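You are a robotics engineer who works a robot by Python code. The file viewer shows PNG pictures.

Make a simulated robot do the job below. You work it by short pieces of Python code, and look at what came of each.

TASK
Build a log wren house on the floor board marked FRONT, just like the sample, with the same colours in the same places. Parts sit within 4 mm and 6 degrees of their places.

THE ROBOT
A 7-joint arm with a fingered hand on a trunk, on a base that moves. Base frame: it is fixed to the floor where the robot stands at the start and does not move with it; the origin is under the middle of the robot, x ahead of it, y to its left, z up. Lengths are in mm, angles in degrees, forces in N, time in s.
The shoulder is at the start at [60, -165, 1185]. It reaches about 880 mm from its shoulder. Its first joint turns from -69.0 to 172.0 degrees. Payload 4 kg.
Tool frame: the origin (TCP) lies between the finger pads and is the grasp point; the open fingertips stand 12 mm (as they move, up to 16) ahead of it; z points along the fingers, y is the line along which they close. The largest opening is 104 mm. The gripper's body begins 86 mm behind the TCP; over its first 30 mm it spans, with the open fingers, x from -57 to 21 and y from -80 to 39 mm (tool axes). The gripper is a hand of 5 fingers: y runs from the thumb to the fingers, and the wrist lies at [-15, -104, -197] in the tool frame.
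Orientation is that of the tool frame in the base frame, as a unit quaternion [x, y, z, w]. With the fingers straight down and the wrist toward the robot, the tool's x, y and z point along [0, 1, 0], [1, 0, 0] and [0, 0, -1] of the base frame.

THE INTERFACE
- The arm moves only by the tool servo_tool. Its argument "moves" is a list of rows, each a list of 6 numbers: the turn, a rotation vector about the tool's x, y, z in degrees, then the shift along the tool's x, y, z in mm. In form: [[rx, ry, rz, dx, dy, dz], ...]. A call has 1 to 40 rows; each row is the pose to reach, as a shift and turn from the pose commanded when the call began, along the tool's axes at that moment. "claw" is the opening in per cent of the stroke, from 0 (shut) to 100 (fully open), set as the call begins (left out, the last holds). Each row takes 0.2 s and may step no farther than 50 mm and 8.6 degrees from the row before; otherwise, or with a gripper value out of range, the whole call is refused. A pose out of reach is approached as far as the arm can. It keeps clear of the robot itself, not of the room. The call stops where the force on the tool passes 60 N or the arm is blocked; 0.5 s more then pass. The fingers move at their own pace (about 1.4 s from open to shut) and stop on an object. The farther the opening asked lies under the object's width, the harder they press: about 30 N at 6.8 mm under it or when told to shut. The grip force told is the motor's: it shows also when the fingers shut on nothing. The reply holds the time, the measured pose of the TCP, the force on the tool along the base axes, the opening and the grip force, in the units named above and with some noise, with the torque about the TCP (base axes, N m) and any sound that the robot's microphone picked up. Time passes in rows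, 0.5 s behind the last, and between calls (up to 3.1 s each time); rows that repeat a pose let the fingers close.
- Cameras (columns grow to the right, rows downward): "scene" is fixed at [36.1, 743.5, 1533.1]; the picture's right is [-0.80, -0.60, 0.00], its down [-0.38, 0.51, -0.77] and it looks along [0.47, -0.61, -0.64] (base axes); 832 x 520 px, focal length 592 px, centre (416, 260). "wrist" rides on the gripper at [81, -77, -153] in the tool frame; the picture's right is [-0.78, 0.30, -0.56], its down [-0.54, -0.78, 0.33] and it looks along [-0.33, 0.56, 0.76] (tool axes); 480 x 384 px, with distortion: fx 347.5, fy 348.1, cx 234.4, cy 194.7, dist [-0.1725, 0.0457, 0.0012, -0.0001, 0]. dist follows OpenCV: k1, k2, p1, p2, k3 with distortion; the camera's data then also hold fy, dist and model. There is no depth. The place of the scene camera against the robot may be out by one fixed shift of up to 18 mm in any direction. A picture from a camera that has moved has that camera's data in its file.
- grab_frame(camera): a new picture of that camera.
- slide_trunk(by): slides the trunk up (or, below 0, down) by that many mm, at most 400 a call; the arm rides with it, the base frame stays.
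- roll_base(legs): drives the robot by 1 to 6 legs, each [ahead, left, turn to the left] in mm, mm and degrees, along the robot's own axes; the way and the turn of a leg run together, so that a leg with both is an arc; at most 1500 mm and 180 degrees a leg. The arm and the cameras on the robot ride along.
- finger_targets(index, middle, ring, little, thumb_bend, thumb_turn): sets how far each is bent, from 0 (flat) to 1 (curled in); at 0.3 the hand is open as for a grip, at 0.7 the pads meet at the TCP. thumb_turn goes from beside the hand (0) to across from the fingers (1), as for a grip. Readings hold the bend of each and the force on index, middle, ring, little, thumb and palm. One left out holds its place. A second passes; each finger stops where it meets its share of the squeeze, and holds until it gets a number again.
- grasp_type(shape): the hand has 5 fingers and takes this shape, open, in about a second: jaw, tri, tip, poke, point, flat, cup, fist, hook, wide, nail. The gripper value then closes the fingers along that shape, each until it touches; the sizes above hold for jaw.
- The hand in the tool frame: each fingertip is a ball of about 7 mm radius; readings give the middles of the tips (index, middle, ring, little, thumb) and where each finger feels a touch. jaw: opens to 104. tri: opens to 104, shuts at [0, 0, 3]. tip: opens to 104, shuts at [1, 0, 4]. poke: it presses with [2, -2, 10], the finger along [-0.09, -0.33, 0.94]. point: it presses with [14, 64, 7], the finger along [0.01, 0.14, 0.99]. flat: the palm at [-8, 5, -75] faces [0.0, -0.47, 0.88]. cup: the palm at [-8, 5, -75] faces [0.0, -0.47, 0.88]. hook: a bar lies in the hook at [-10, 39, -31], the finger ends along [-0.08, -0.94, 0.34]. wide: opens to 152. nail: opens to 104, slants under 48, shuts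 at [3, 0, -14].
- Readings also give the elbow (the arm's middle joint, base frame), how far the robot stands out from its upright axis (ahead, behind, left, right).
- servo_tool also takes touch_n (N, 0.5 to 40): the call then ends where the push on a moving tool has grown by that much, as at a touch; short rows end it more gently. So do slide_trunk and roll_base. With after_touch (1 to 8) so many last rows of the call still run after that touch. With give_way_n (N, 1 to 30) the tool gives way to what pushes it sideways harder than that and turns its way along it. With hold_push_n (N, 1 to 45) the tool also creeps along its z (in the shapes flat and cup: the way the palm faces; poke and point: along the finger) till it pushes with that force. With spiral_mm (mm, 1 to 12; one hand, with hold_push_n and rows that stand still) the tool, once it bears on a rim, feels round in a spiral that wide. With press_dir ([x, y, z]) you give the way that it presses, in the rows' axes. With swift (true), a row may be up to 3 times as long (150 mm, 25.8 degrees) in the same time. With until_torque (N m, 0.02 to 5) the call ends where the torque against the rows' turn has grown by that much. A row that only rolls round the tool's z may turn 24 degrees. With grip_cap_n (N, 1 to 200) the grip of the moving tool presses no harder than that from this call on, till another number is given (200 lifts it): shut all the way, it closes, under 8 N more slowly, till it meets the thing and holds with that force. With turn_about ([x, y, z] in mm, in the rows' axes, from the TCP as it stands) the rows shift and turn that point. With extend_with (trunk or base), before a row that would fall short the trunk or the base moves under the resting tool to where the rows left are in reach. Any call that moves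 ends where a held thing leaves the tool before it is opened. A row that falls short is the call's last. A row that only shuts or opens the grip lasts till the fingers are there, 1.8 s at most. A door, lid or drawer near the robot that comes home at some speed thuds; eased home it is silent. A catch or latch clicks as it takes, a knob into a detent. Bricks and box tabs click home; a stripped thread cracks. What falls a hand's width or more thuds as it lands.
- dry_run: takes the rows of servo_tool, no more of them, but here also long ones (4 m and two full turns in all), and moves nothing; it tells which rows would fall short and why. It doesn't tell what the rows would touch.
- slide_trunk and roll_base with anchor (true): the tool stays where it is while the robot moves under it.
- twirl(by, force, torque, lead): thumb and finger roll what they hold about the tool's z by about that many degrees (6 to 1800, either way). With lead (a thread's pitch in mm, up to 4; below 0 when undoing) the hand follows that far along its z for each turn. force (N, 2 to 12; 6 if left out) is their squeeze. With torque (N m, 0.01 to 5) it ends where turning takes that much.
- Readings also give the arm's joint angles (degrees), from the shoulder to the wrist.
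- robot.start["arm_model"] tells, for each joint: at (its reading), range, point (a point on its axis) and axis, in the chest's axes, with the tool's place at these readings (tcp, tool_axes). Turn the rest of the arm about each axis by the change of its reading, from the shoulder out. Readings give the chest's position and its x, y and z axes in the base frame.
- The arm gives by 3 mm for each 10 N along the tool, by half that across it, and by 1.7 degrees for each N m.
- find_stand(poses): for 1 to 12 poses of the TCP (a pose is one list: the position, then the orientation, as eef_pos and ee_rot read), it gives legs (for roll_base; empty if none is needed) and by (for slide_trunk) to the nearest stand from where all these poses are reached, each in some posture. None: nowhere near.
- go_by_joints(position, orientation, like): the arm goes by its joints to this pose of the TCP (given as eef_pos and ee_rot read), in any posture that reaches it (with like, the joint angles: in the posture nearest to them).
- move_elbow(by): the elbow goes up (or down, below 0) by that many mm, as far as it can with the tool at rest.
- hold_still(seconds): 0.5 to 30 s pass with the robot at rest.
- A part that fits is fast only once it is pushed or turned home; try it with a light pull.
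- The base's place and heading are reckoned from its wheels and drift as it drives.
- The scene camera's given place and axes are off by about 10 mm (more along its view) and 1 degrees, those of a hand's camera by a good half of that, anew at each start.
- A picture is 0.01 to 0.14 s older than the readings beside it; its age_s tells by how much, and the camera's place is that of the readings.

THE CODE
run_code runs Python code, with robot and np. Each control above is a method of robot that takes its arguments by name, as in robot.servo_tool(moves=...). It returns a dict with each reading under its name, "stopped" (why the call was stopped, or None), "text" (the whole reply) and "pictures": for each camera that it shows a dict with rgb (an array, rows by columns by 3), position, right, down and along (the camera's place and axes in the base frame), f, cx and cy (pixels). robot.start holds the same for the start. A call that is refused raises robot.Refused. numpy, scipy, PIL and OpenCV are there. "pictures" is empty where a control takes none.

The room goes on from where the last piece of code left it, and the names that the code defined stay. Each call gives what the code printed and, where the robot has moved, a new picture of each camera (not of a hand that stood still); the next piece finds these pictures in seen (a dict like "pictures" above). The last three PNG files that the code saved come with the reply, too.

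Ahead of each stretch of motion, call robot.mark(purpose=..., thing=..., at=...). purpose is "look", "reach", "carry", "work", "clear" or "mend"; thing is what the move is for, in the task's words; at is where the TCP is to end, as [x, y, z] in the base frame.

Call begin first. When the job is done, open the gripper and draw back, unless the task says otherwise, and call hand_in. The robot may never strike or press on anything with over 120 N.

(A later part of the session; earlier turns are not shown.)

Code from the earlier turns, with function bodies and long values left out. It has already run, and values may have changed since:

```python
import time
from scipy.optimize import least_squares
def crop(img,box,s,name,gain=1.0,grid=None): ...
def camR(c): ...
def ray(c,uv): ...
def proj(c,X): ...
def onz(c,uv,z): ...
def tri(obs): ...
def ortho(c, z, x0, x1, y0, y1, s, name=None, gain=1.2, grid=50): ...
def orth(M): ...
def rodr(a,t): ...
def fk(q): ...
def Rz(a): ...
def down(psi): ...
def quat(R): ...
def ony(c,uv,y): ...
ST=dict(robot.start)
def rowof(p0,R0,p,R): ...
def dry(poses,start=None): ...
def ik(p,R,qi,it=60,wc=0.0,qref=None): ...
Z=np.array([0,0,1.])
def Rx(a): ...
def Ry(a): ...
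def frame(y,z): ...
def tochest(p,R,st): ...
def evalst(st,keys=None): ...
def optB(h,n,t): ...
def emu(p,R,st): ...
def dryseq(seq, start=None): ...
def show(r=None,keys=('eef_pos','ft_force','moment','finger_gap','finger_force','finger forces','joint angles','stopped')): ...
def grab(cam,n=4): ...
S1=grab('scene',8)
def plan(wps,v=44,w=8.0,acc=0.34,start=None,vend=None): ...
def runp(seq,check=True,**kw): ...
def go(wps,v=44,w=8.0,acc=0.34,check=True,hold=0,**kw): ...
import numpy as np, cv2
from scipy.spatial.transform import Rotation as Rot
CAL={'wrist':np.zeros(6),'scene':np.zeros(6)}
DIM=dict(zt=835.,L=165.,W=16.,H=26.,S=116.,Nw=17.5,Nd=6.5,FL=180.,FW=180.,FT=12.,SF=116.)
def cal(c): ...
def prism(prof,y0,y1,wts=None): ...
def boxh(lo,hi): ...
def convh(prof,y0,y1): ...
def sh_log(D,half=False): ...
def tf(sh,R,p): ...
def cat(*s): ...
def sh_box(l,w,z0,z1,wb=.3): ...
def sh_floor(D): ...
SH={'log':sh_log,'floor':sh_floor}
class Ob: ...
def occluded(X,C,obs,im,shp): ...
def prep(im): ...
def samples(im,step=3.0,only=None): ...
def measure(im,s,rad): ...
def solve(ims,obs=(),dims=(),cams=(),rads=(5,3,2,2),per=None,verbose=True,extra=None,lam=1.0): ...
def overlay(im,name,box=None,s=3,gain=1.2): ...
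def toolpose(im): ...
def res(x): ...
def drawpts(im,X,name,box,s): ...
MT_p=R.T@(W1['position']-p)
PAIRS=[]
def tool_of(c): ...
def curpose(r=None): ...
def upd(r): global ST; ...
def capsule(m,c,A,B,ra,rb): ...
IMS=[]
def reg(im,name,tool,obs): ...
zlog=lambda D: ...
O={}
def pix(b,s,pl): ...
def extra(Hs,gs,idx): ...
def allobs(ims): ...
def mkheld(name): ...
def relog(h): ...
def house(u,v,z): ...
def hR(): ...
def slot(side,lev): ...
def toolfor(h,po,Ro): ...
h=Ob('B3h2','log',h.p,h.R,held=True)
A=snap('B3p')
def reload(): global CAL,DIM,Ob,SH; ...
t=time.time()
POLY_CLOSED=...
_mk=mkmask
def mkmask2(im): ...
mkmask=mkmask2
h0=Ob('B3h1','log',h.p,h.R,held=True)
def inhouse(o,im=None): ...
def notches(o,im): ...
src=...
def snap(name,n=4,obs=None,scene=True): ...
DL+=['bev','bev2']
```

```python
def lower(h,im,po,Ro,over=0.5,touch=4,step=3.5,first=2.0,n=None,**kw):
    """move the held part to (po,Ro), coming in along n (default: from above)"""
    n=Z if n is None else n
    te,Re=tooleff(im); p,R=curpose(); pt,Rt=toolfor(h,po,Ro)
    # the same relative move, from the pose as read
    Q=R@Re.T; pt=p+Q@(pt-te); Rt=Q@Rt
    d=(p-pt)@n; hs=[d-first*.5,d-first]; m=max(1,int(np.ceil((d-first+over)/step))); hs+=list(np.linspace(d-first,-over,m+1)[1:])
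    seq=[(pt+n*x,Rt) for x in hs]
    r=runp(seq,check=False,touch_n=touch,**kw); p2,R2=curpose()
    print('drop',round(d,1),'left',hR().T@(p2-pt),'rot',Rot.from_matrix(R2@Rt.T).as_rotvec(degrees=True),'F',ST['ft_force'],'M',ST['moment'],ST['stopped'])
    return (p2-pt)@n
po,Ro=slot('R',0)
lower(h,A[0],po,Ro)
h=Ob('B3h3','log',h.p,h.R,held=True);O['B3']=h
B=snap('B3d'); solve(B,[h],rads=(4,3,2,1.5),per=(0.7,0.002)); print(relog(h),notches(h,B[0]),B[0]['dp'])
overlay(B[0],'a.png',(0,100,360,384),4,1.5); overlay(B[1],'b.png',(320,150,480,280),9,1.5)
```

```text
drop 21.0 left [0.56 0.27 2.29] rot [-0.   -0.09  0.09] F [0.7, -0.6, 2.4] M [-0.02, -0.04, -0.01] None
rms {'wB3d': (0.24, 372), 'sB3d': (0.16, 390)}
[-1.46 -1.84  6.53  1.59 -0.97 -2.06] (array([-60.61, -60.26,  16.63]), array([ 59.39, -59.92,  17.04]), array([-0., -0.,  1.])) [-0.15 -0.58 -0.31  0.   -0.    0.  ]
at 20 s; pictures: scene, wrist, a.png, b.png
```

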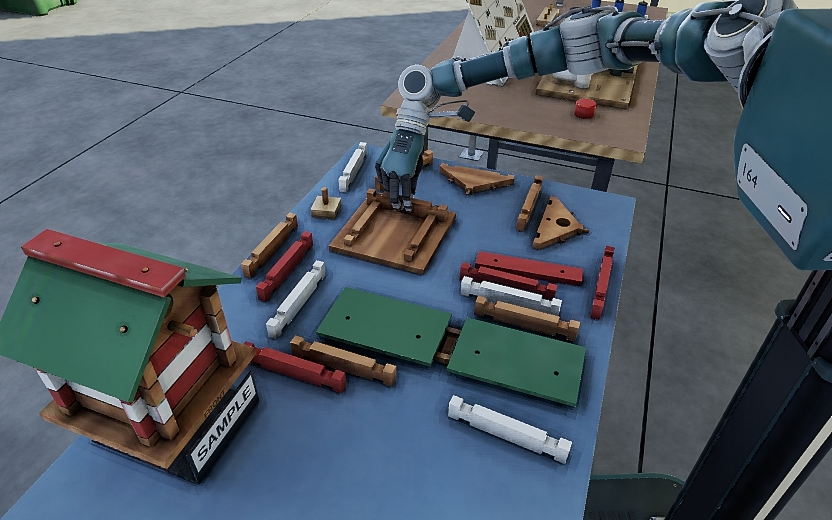

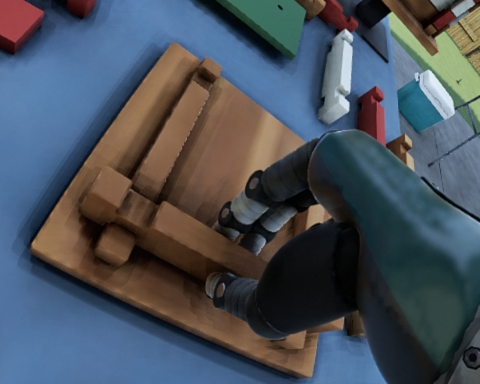

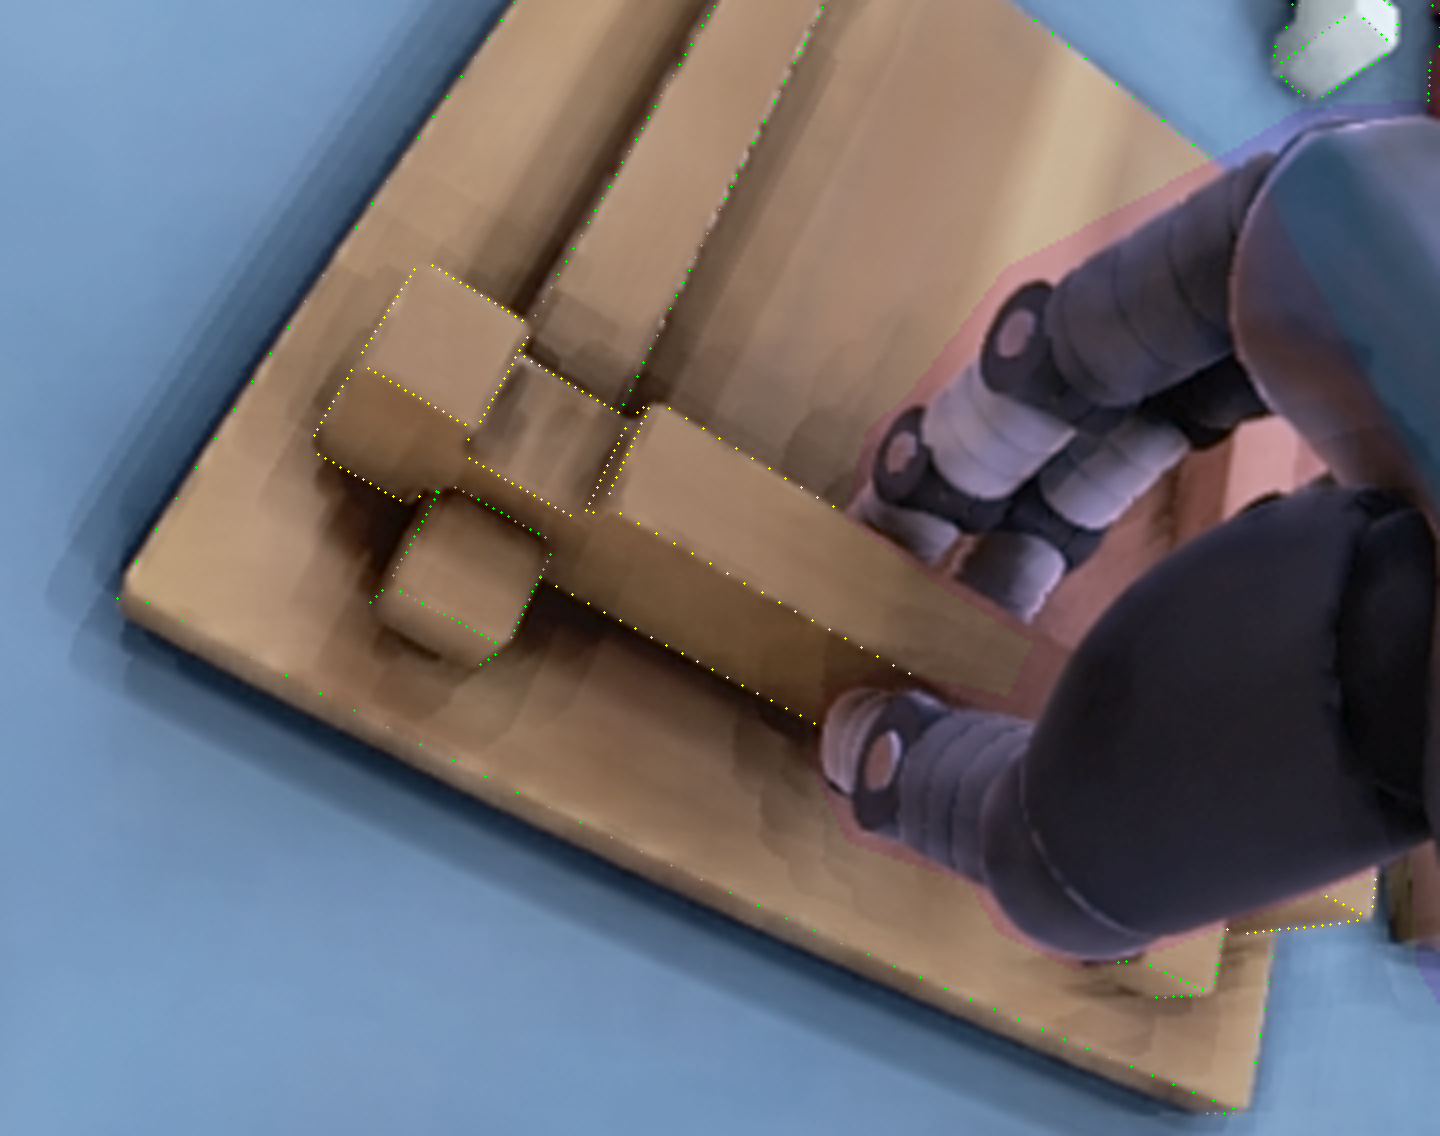

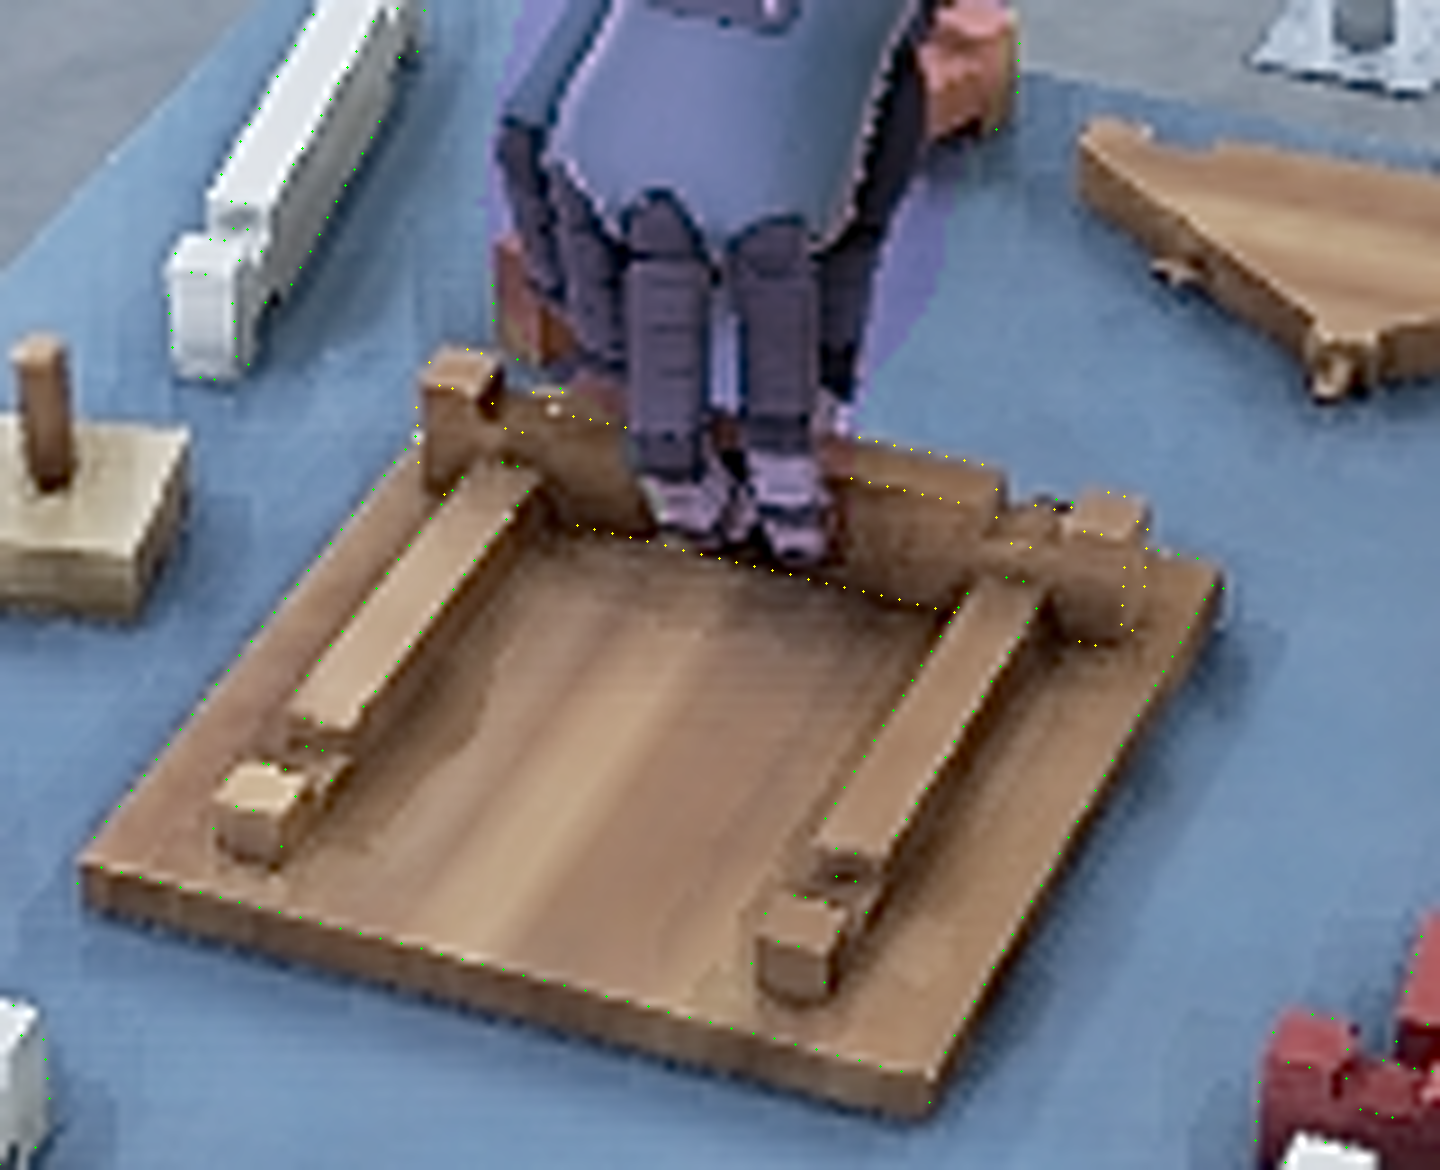

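```python
cs=cal(S1)
def fitpose(c,pl,uv,x0):
    f=lambda x:(proj(c,np.array(pl)@Rz(x[3]).T+x[:3])-uv).ravel()
    s=least_squares(f,x0); return s.x,s.fun
x,e=fitpose(cs,[(-95,95,0),(-95,-95,0),(95,95,0)],np.array([(164.5,463),(254,346.5),(39,412)]),[600,520,880,17]); print(x,e)
SP=x[:3].copy();SR=Rz(x[3])
def onplane(c,uv,p0,n):
    d=ray(c,uv); t=((p0-c['position'])@n)/(d@n); return c['position']+d*t[:,None]
def sloc(uv,u): return (onplane(cs,uv,SP+u*SR[:,0],SR[:,0])-SP)@SR
print('roof front corners',sloc([(127.5,400.5),(130.5,399),(165,296.5),(170,297.5),(240,276.5),(240,282.5),(183.5,279.5),(183.5,285.5)],-94))
print('cap front',sloc([(161,289),(184,266.5),(163,295.5),(184.5,276)],-95))
print('pegs front',sloc([(122,328.5),(144.5,268.8),(185.5,269.3)],-60),'back',sloc([(34.5,299),(57,243)],60))
print('perch base',sloc([(171.5,324.5)],-68))
X=[sloc([(192.5,331.5)],u)[0] for u in(-90,-100,-110)];print(X)
print('log end joints',sloc([(169.5,439),(163.5,423),(156.5,405.5),(148,387.5)],-84))
ortho(cs,835,300,760,-300,-40,4,'a.png',grid=20);
```

```text
[623.24 554.05 897.41  17.01] [-0.24 -0.9   0.58  0.55 -0.26  0.47]
roof front corners [[ -94.    101.5   123.38]
 [ -94.     97.96  121.47]
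 [ -94.     15.94  193.48]
 [ -94.     10.41  187.17]
 [ -94.   -100.64  125.74]
 [ -94.    -98.09  117.69]
 [ -94.    -14.04  192.44]
 [ -94.    -11.52  185.79]]
cap front [[-95.    18.28 206.47]
 [-95.   -19.16 207.2 ]
 [-95.    18.68 197.66]
 [-95.   -15.89 196.3 ]]
pegs front [[-60.    51.97 167.53]
 [-60.     0.59 208.74]
 [-60.   -52.01 165.95]] back [[ 60.    51.56 168.06]
 [ 60.     0.68 209.15]]
perch base [[-68.    -0.91 125.49]]
[array([-90.  ,  -6.87, 116.42]), array([-100.  ,    1.85,  128.89]), array([-110.  ,   10.57,  141.35])]
log end joints [[-84.    69.9    5.02]
 [-84.    68.62  35.42]
 [-84.    67.78  67.5 ]
 [-84.    68.36 100.28]]
at 20 s; pictures: a.png
```

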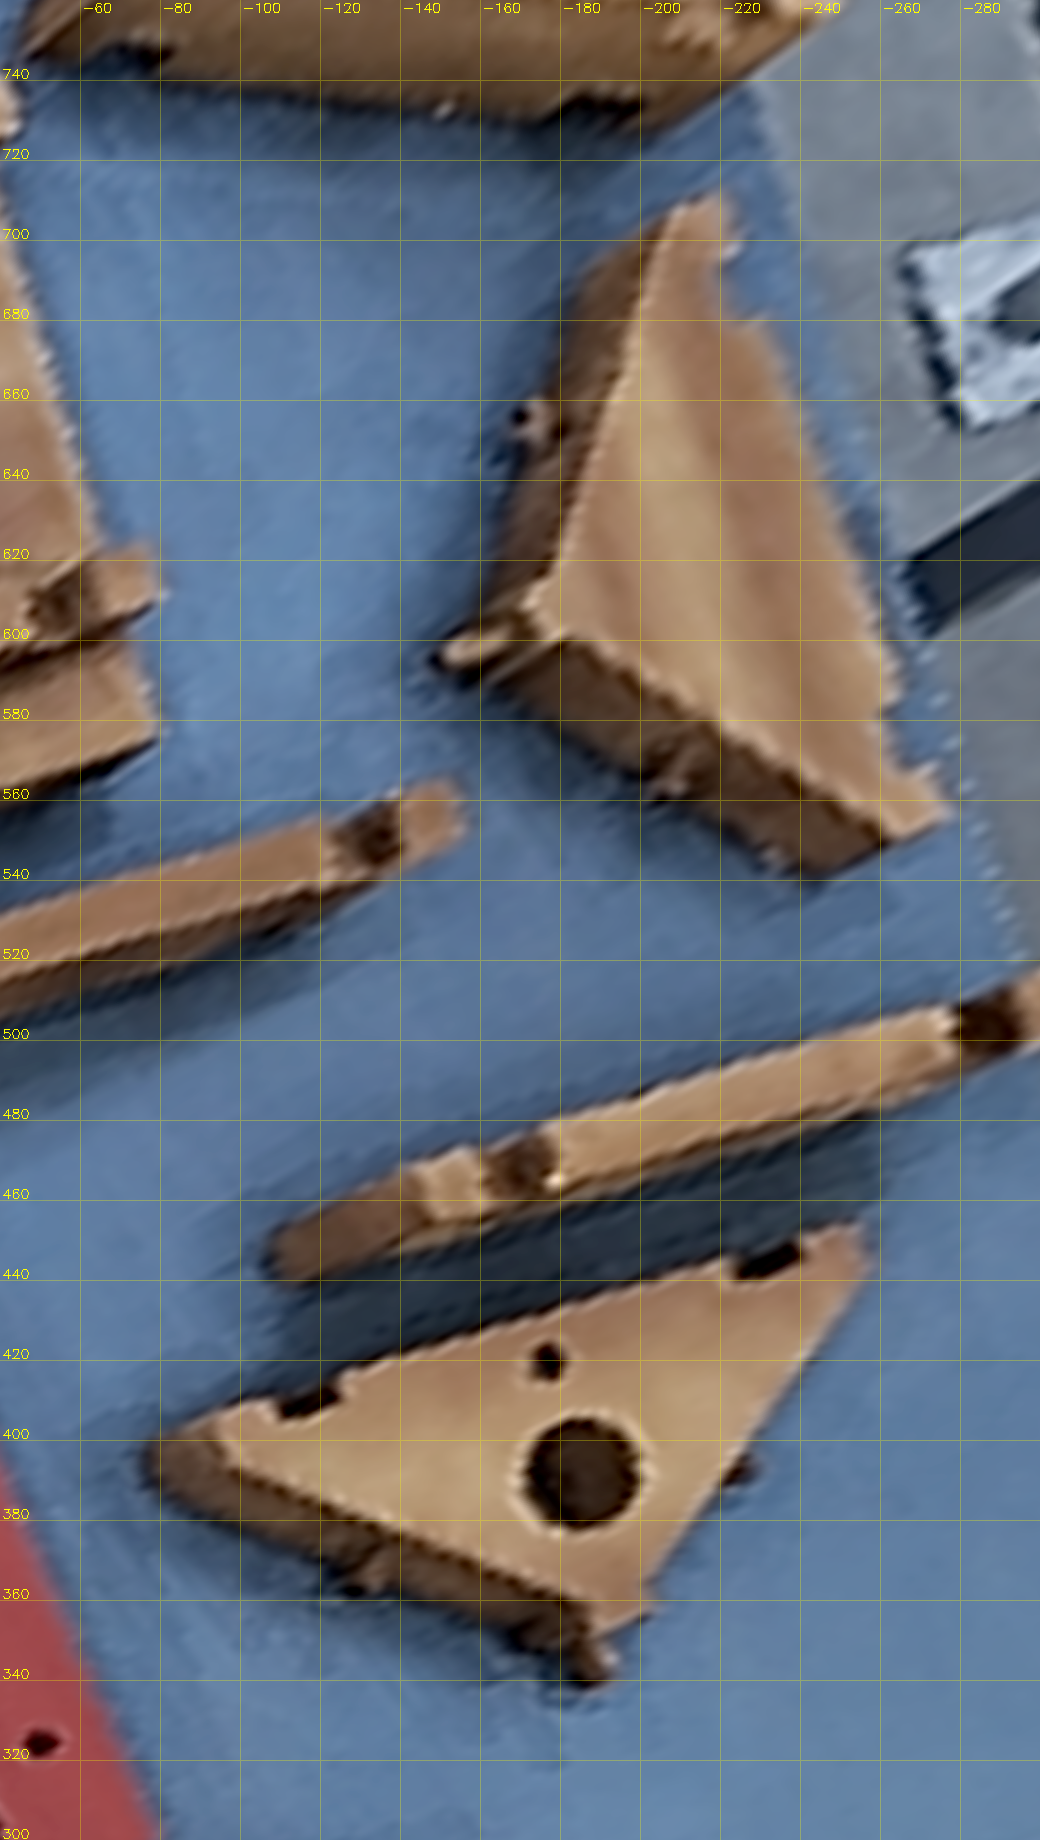

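```python
DIM.update(GL=168.,Ge=12.,Gs=73.,Gp=8.,Gh=80.,GT=16.)
def sh_gable(D):
    l=D['GL']/2;a,b=D['S']/2-D['Nw']/2,D['S']/2+D['Nw']/2;nd=D['Nd'];t=D['GT']/2
    prof=[(l,D['Ge']),(D['Gp'],D['Gs']),(D['Gp'],D['Gh']),(-D['Gp'],D['Gh']),(-D['Gp'],D['Gs']),(-l,D['Ge']),(-l,0),(-b,0),(-b,nd),(-a,nd),(-a,0),(a,0),(a,nd),(b,nd),(b,0),(l,0)]
    occ=[convh([(l,D['Ge']),(D['Gp'],D['Gs']),(-D['Gp'],D['Gs']),(-l,D['Ge']),(-l,nd),(l,nd)],-t,t),boxh([-D['Gp'],-t,nd],[D['Gp'],t,D['Gh']]),boxh([-a,-t,0],[a,t,nd+1]),boxh([b,-t,0],[l,t,nd+1]),boxh([-l,-t,0],[-b,t,nd+1])]
    E,N,w=prism(prof,-t,t); 
    if D.get('lying',1): w[(E[:,:,1]<0).all(1)]*=0.15
    return E,N,w,occ
SH['gable']=sh_gable; BEV['gable']='bev'
def gabR(h,n): return np.array([np.cross(n,h),n,h]).T
TH=16.9; U=Rz(TH)[:,0]; V=Rz(TH)[:,1]
zg=lambda D:D['zt']+D['GT']/2
O['GF']=Ob('GF','gable',[431,-172,0],gabR(-Rz(16.7)[:,0],Z),zf=zg); O['GB']=Ob('GB','gable',[634.5,-248,0],gabR(Rz(20)[:,1],Z),zf=zg)
def sh_sample(D):
    s=sh_box(190,190,-12,125); return s[0],s[1],s[2],s[3]+[boxh([-95,-20,190],[95,20,210]),boxh([-60,-60,-80],[60,60,0]),boxh([-125,-70,-80],[-60,70,-30]),boxh([-105,-6,120],[-60,6,132]),(lambda A,b:(A@Rz(90).T,b))(*convh([(102,124),(10,198),(-10,198),(-102,124),(-98,117),(98,117)],-95,95))]
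SH['sample']=sh_sample; O['sample']=Ob('sample','sample',SP,SR,fit=False)
def sh_holder(D):
    s=sh_box(48,48,0,18); return s[0],s[1],s[2],s[3]+[boxh([-5,-5,0],[5,5,56])]
SH['holder']=sh_holder; O['holder']=Ob('holder','holder',[794,61,819],Rz(33),fit=False)
for im in IMS: im['obs']+= [O[k] for k in('GF','GB','sample','holder')]
solve(IMS,[O['GF'],O['GB']],['GL','Ge','Gs','Gp','Gh'],rads=(4,3,2,2,1.5))
for k,o in O.items():
    if not o.held: print(k,o.pose()[0],'uv',(Rz(-TH)@o.pose()[0])[:2].round(1),round(o.yaw(),1))
overlay(S1,'a.png',(410,140,630,280),7)
def handsph(gap,shape='tri'):
    g=gap/2+7; S_=[]
    for x in ((9.5,-9) if shape!='tip' else (1,)): S_+=[(x,g,4,7.2),(x,g+5,-11,8.5),(x+1,g*.75+17,-32,9.5),(x+1,g*.4+22,-55,10)]
    S_+=[(0,-g-1,3,7.5),(0,-g-5,-12,9),(0,-g*.8-12,-35,11),(0,-g*.5-20,-60,17)]
    S_+=[(-25,15,-38,10),(-40,12,-45,10),(-28,30,-55,10),(-44,28,-60,10),(0,10,-90,25),(-32,10,-90,25),(0,-45,-105,30),(-30,-45,-105,28),(-15,-70,-150,42),(-15,-104,-197,52),(81,-77,-165,28),(50,-85,-180,18)]
    return np.array(S_,float)
def clearance(seq,gap,held=None,skip=(),shape='tri',start=True,sph=None):
    S_=handsph(gap,shape) if sph is None else sph
    if held is not None:
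        E=SH[held.kind](DIM)[0]; P_=np.vstack([E[:,0]*(1-t)+E[:,1]*t for t in np.linspace(0,1,7)])@held.R.T+held.p
        S_=np.vstack([S_,np.c_[P_,np.zeros(len(P_))]])
    seq=([curpose()] if start else [])+list(seq); fine=[]
    for (a,Ra),(b,Rb) in zip(seq[:-1],seq[1:]):
        for t in(.25,.5,.75,1): fine.append((a*(1-t)+b*t,Rot.from_rotvec(t*Rot.from_matrix(Rb@Ra.T).as_rotvec()).as_matrix()@Ra))
    X=np.array([S_[:,:3]@R.T+p for p,R in fine]); res={}
    for k,o in O.items():
        if o.held or k in skip: continue
        p,R=o.pose(); Xl=(X-p)@R; d=np.full(X.shape[:2],1e9)
        for A_,b in SH[o.kind](DIM)[3]:
            e=Xl@A_.T-b; d=np.minimum(d,np.maximum(e.max(2),np.sqrt((np.maximum(e,0)**2).sum(2))*(1 if len(b)==6 else 0)) if True else 0) if False else np.minimum(d,np.where((e.max(2)>0)&(len(b)==6),np.sqrt((np.maximum(e,0)**2).sum(2)),e.max(2)))
        d=d-S_[:,3]; i,j=np.unravel_index(d.argmin(),d.shape); res[k]=(round(float(d[i,j]),1),round((i+1)/4,1),int(j))
    d=X[...,2]-S_[:,3]-DIM['zt']; nh=len(handsph(gap,shape) if sph is None else sph); d=d[:,:nh]; i,j=np.unravel_index(d.argmin(),d.shape); res['table']=(round(float(d[i,j]),1),round((i+1)/4,1),int(j))
    return dict(sorted(res.items(),key=lambda kv:kv[1][0])[:4])
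```

```text
rms {'W1': (0.17, 414), 'W2': (0.16, 524), 'S1': (0.15, 452), 'S2': (0.16, 451), 'wB3g': (0.21, 375), 'sB3g': (0.15, 424), 'wB3g2': (0.2, 342), 'sB3g2': (0.15, 436), 'wB3c': (0.2, 345), 'sB3c': (0.15, 432), 'wB3p': (0.22, 379), 'sB3p': (0.16, 426), 'wB3d': (0.24, 374), 'sB3d': (0.16, 422)}
{'GL': (np.float64(166.48), np.float64(1.72)), 'Ge': (np.float64(13.79), np.float64(0.98)), 'Gs': (np.float64(72.42), np.float64(1.06)), 'Gp': (np.float64(8.48), np.float64(1.01)), 'Gh': (np.float64(80.49), np.float64(1.32))}
W1 [857.5  -86.92 833.72] uv [ 795.2 -332.4] 116.1
B1 [ 759.31 -147.31  833.72] uv [ 683.7 -361.7] 83.6
B2 [788.16 216.31 833.72] uv [817.  -22.2] 107.0
R1 [721.54 239.72 833.72] uv [760.1  19.6] 107.1
W2 [642.47 286.65 833.72] uv [698.1  87.5] 107.1
B4 [ 478.3  -209.33  833.72] uv [ 396.8 -339.3] 107.4
R2 [257.43 -73.68 833.72] uv [ 224.9 -145.3] 106.9
R3 [539.63 394.39 833.72] uv [631.  220.5] 16.9
B5 [489.44 339.89 833.72] uv [567.1 182.9] 17.0
W3 [232.66 289.5  833.72] uv [306.8 209.4] 11.8
B6 [317.88  90.67 833.72] uv [330.5  -5.7] 17.2
W4 [363.7   63.97 833.72] uv [366.6 -44.5] 17.5
R4 [387.07  34.36 833.72] uv [380.3 -79.6] 17.2
floor [640.7   33.14 831.64] uv [ 622.7 -154.5] 16.9
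G1 [485.27 246.4  842.47] uv [535.9  94.7] 18.5
G2 [282.63 178.85 842.47] uv [322.4  89. ] 18.5
cap [381.13 -32.44 829.71] uv [ 355.2 -141.8] 23.2
GF [ 431.07 -173.47  826.91] uv [ 362.  -291.3] -73.3
GB [ 633.93 -249.28  826.91] uv [ 534.1 -422.8] -159.2
sample [623.24 554.05 897.41] uv [757.4 348.9] 17.0
holder [794.  61. 819.] uv [ 777.4 -172.5] 33.0
at 20 s; pictures: a.png
```

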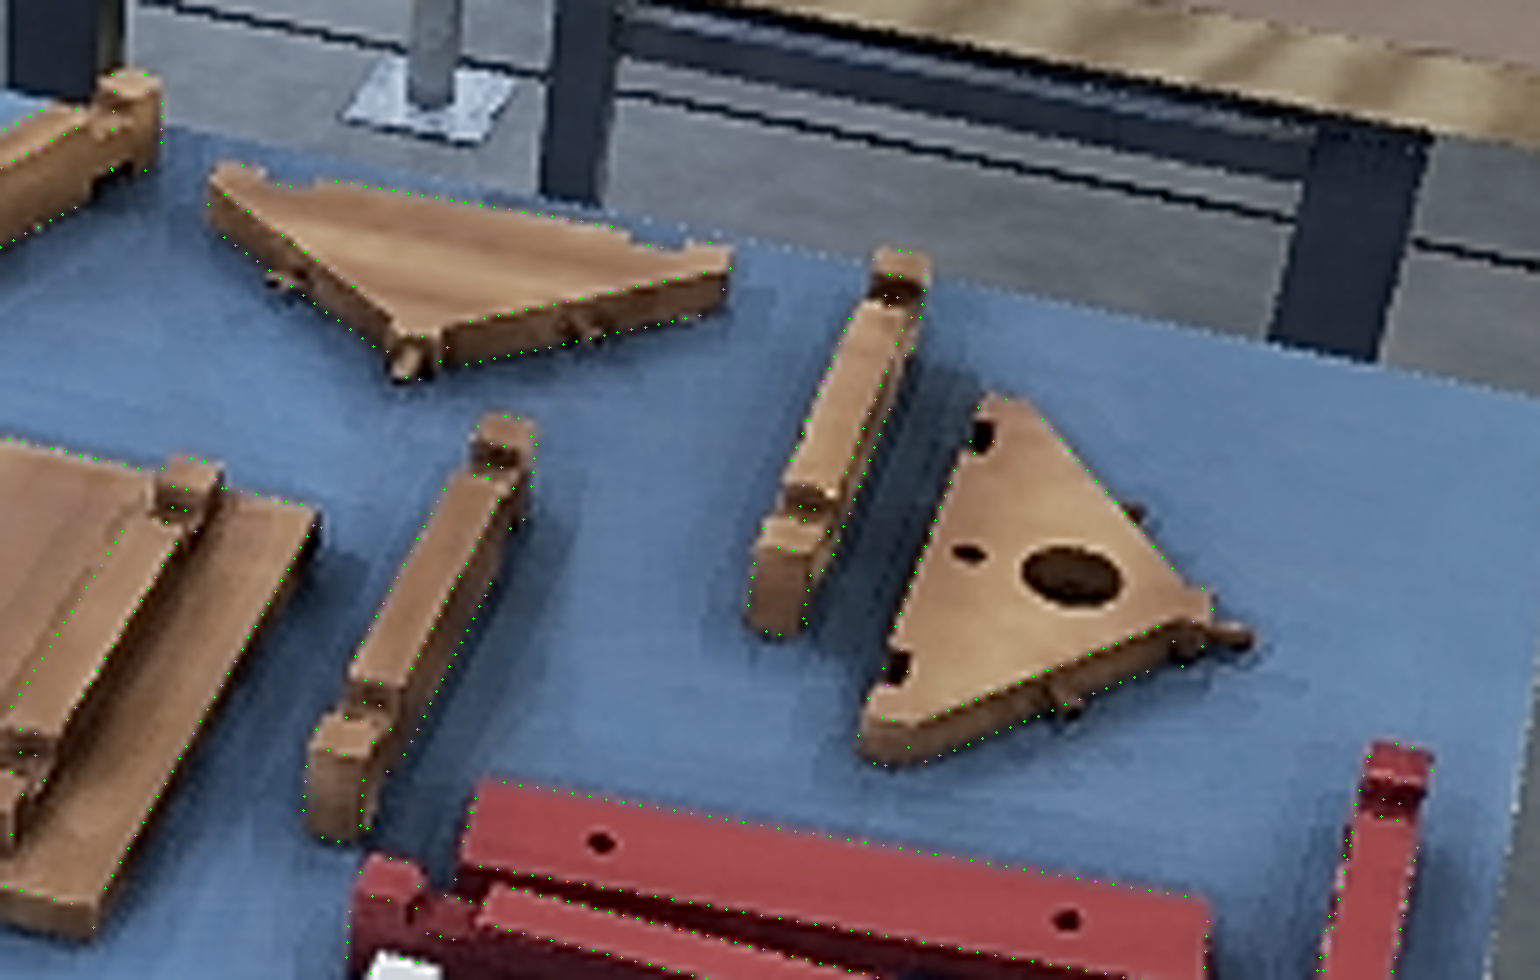

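```python
PLACED=[]
def setdown(name,im):
    h=O[name]; p,R=h.pose(im); O[name]=Ob(name+'p',h.kind,p,R); PLACED.append(name); return O[name]
def release(name,thing,im,claw=28):
    robot.mark(purpose='clear',thing=thing,at=curpose()[0].tolist())
    o=setdown(name,im); upd(robot.servo_tool(moves=[[0]*6],claw=claw))
    A=snap(name+'r'); solve(A,[o],rads=(3,2,1.5),per=(0.7,0.002)); print(name,'seated',[x.round(1) for x in notches(o,A[0])],'F',ST['ft_force'])
    return A
def graspose(name,psi0,dz=7.0,dy=0):
    o=O[name]; psi=o.yaw()-90; psi+=180*np.round((psi0-psi)/180); R=down(psi)
    return o.pose()[0]+[0,0,dz]+dy*R[:,1],R
def travel(pt,Rt,zs,v=44,held=None,skip=(),minc=2.0,via=None,lift=12,run=True,gap=None,Rmid=None,**kw):
    p,R=curpose(); a=np.r_[p[:2],max(zs,p[2]+lift+10)]; b=np.r_[pt[:2],max(zs,pt[2]+15)]
    w=[(p+[0,0,lift],R),(a,R)]+(via or [])+[(b,Rt),(pt,Rt)]
    seq=plan(w,v=v,start=(p,R)); gap=gap or max(ST['finger_gap'],16 if held is not None else 0)
    cl=clearance(seq,gap,held,skip); print('clear',cl)
    if not run: print(len(seq),dryseq(seq)['text'].split('\n')[0]); return seq
    assert min(v[0] for v in cl.values())>=minc,'clearance'
    r=runp(seq,**kw); p2,R2=curpose()
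    print('rows',len(seq),'err',(p2-pt).round(1),Rot.from_matrix(R2@Rt.T).as_rotvec(degrees=True).round(2),'F',ST['ft_force'],'gap',ST['finger_gap'],'stopped',ST['stopped'],'q',np.round(ST['joint angles']))
def look(name,tag,rads=(6,4,3,2,1.5)):
    old=O[name]; o=Ob(name,old.kind,old.p,old.R,zf=old.zf); O[name]=o
    A=snap(name+tag); solve(A,[],rads=(3,2),per=(0.7,0.002),verbose=False); solve(A,[o],rads=rads)
    d=o.pose()[0]-old.pose()[0]; print(name,'moved',d.round(1),round(o.yaw()-old.yaw(),1),'sd',o.sd)
    if np.linalg.norm(d)<3:
        old.p,old.R=o.p,o.R; O[name]=old
        for im in A: im['obs']=[old if x is o else x for x in im['obs']]
    return A,np.linalg.norm(d)
def reach(name,thing,psi0,zs,hov=35,claw=None,dy=0,**kw):
    pg,Rg=graspose(name,psi0,dy=dy); robot.mark(purpose='reach',thing=thing,at=pg.tolist())
    if claw is not None: kw['claw']=claw
    travel(pg+[0,0,hov],Rg,zs,**kw); return look(name,'a')
A=release('B3','brown log',B[0],claw=26)
A,d=reach('B6','brown log',107,915)
overlay(A[0],'a.png',(0,0,440,384),3.5,1.3)
```

```text
rms {'wB3r': (0.26, 329), 'sB3r': (0.16, 422)}
B3 seated [array([-61.5, -60.4,  16.9]), array([ 58.5, -59.9,  16.7]), array([0., 0., 1.])] F [-0.6, 0.1, -0.1]
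clear {'B3': (3.2, np.float64(0.2), 8), 'floor': (14.0, np.float64(0.2), 8), 'W4': (18.7, np.float64(12.0), 8), 'B6': (19.0, np.float64(12.0), 4)}
rows 12 err [-0.9 -0.3 -0.6] [ 0.23 -0.14  0.12] F [0.4, -0.2, 0.2] gap 26.2 stopped None q [ 32.  76. -72. 134.  58. -35. -10.]
rms {'wB6a': (0.27, 69), 'sB6a': (0.77, 5)}
B6 moved [0.5 2.8 0. ] -0.2 sd [0.15 0.14 0.  ]
at 25 s; pictures: scene, wrist, a.png
```

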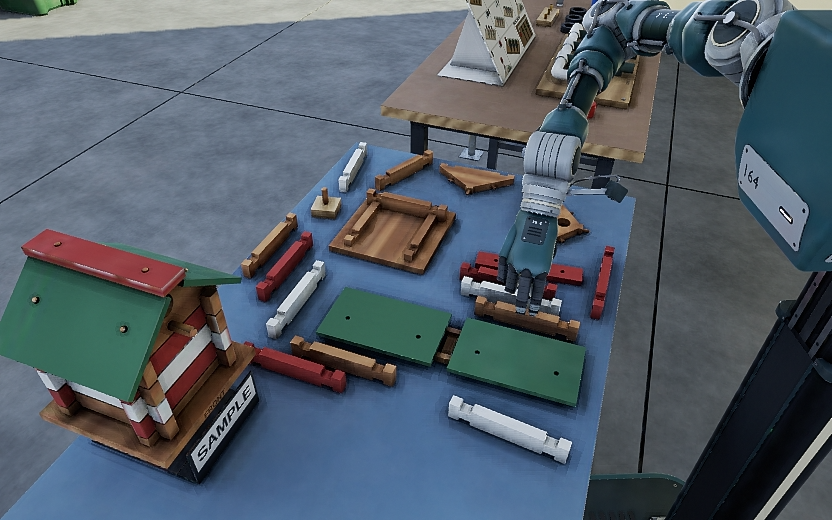

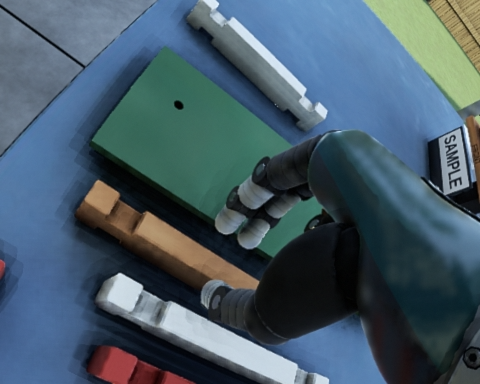

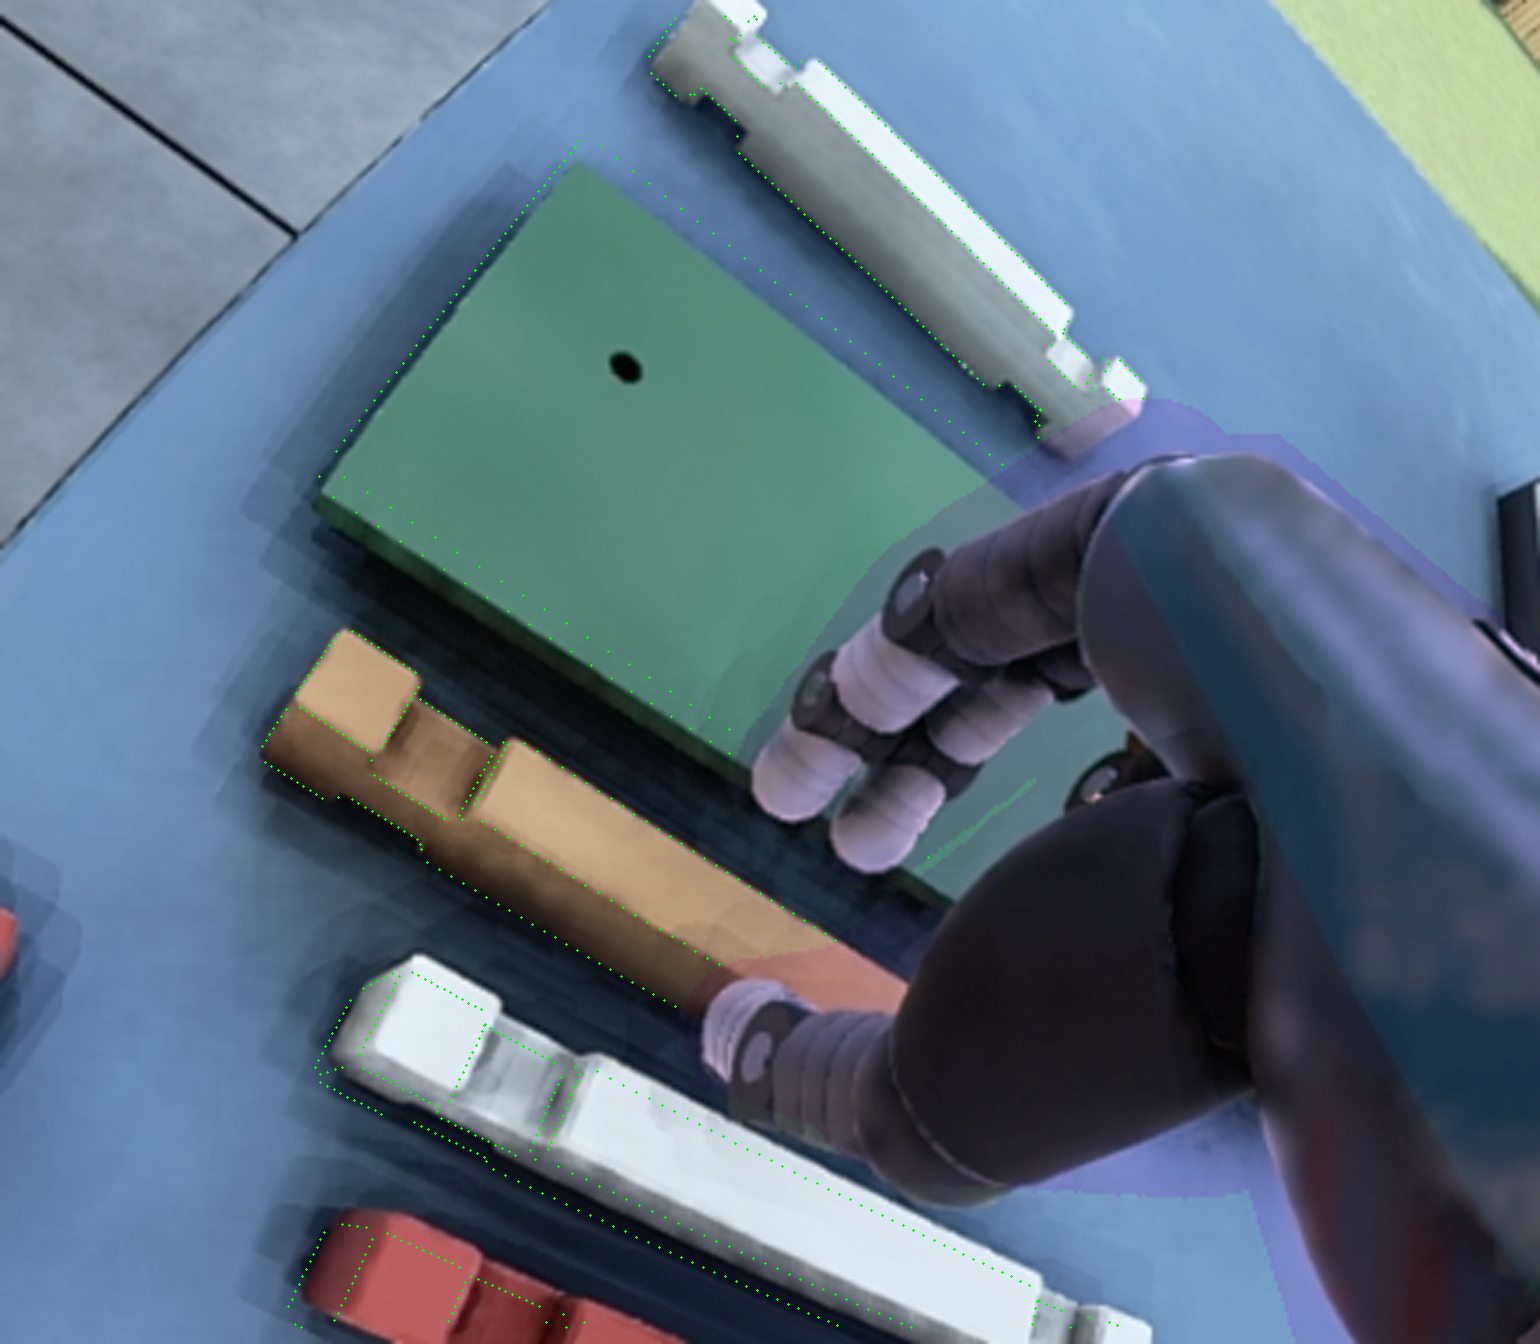

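```python
def glob(rads=(3,2,2,1.5,1.5),dims=None,ns=3):
    ws=[im for im in IMS if im['cam']=='wrist' and not im.get('bad')]; ss=[im for im in IMS if im['cam']=='scene']
    ims=ws+[S1]+ss[-ns:]
    for im in ims:
        if im['cam']=='scene': im['wt']=1.2/(ns+1)*2
    solve(ims,allobs(ims),DL if dims is None else dims,['wrist','scene'],rads=rads,extra=extra,per=(0.5,0.0012))
    for im in ss: im['wt']=0.4
A[0]['dp']=np.zeros(6)
solve(A[:1],[O[k] for k in('B6','W4','R4','G2','W3')],rads=(10,8,6,4,3,2))
for k in('B6','W4','R4','G2','W3'): print(k,O[k].pose()[0],O[k].yaw())
DIM['bev2']=0.5; DL.remove('bev2')
glob(rads=(5,4,3,2,2,1.5,1.5))
for k in('B6','W4','R4','G2','W3','floor'): print(k,O[k].pose()[0],O[k].yaw())
for im in IMS:
    if 'dp' in im: print(im['name'],im['dp'][:3],np.degrees(im['dp'][3:]))
overlay(A[0],'a.png',(0,0,440,384),3.5,1.3); overlay(S1,'b.png',(230,130,640,480),3.5,1.2)
```

```text
rms {'wB6a': (0.25, 367)}
B6 [318.45  93.86 833.72] 17.132304746340285
W4 [364.1   67.26 833.72] 17.512620819196464
R4 [387.74  37.98 833.72] 17.22228946760123
G2 [285.82 175.05 842.47] 18.416871974419738
W3 [233.62 291.86 833.72] 11.71265420245502
rms {'W1': (0.16, 417), 'W2': (0.16, 529), 'wB3g': (0.21, 372), 'wB3g2': (0.2, 338), 'wB3c': (0.2, 345), 'wB3p': (0.21, 408), 'wB3d': (0.22, 407), 'wB3r': (0.21, 378), 'wB6a': (0.19, 379), 'S1': (0.15, 685), 'sB3d': (0.15, 643), 'sB3r': (0.15, 644), 'sB6a': (0.16, 578)}
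{'zt': (np.float64(819.42), np.float64(0.57)), 'L': (np.float64(167.75), np.float64(0.24)), 'W': (np.float64(15.92), np.float64(0.09)), 'H': (np.float64(29.6), np.float64(0.23)), 'S': (np.float64(119.97), np.float64(0.21)), 'Nw': (np.float64(16.95), np.float64(0.14)), 'Nd': (np.float64(7.46), np.float64(0.1)), 'FL': (np.float64(189.89), np.float64(0.29)), 'FW': (np.float64(190.06), np.float64(0.27)), 'FT': (np.float64(12.67), np.float64(0.27)), 'SF': (np.float64(120.12), np.float64(0.19)), 'HH': (np.float64(15.59), np.float64(0.1)), 'RL': (np.float64(190.13), np.float64(0.34)), 'RW': (np.float64(112.29), np.float64(0.24)), 'RZ': (np.float64(19.14), np.float64(0.23)), 'RT': (np.float64(0.28), np.float64(0.17)), 'CL': (np.float64(189.75), np.float64(0.73)), 'CW': (np.float64(36.15), np.float64(0.2)), 'CT': (np.float64(10.82), np.float64(0.33)), 'bev': (np.float64(0.41), np.float64(0.17))}
wrist [ 1.55  0.36 -5.29] [ 0.13  0.23 -0.15] sd [0.26 0.29 0.5 ] [0.07 0.05 0.07]
scene [-14.98   5.56  14.24] [-0.11  0.23 -0.59] sd [1.76 1.17 1.51] [0.06 0.09 0.06]
B6 [317.98  93.25 834.22] 16.767437735236836
W4 [363.75  66.2  834.22] 17.10886967644254
R4 [387.12  36.36 834.22] 16.590415817918576
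G2 [285.22 178.07 838.55] 18.028536683231962
W3 [234.28 293.16 834.22] 11.317196299820003
floor [641.1   33.03 832.08] 16.484240069718393
W1 [-0.05  0.05  0.03] [-0.03 -0.    0.02]
W2 [-0.16  0.11 -0.42] [ 0.02 -0.02 -0.02]
wB3g [ 0.07 -0.56  1.3 ] [-0.05  0.    0.03]
wB3g2 [-0.19  0.5  -0.03] [-0.01 -0.01 -0.01]
wB3c [-0.27  0.46  0.12] [-0.02 -0.02 -0.01]
wB3p [ 0.84 -0.06  0.12] [ 0.01  0.06 -0.01]
wB3d [ 0.18 -0.47  0.17] [ 0.05 -0.01  0.01]
wB3r [-0.33 -0.04 -0.8 ] [ 0.02 -0.01 -0.01]
wB6a [ 0.13  0.05 -0.4 ] [0.01 0.02 0.01]
at 25 s; pictures: a.png, b.png
```

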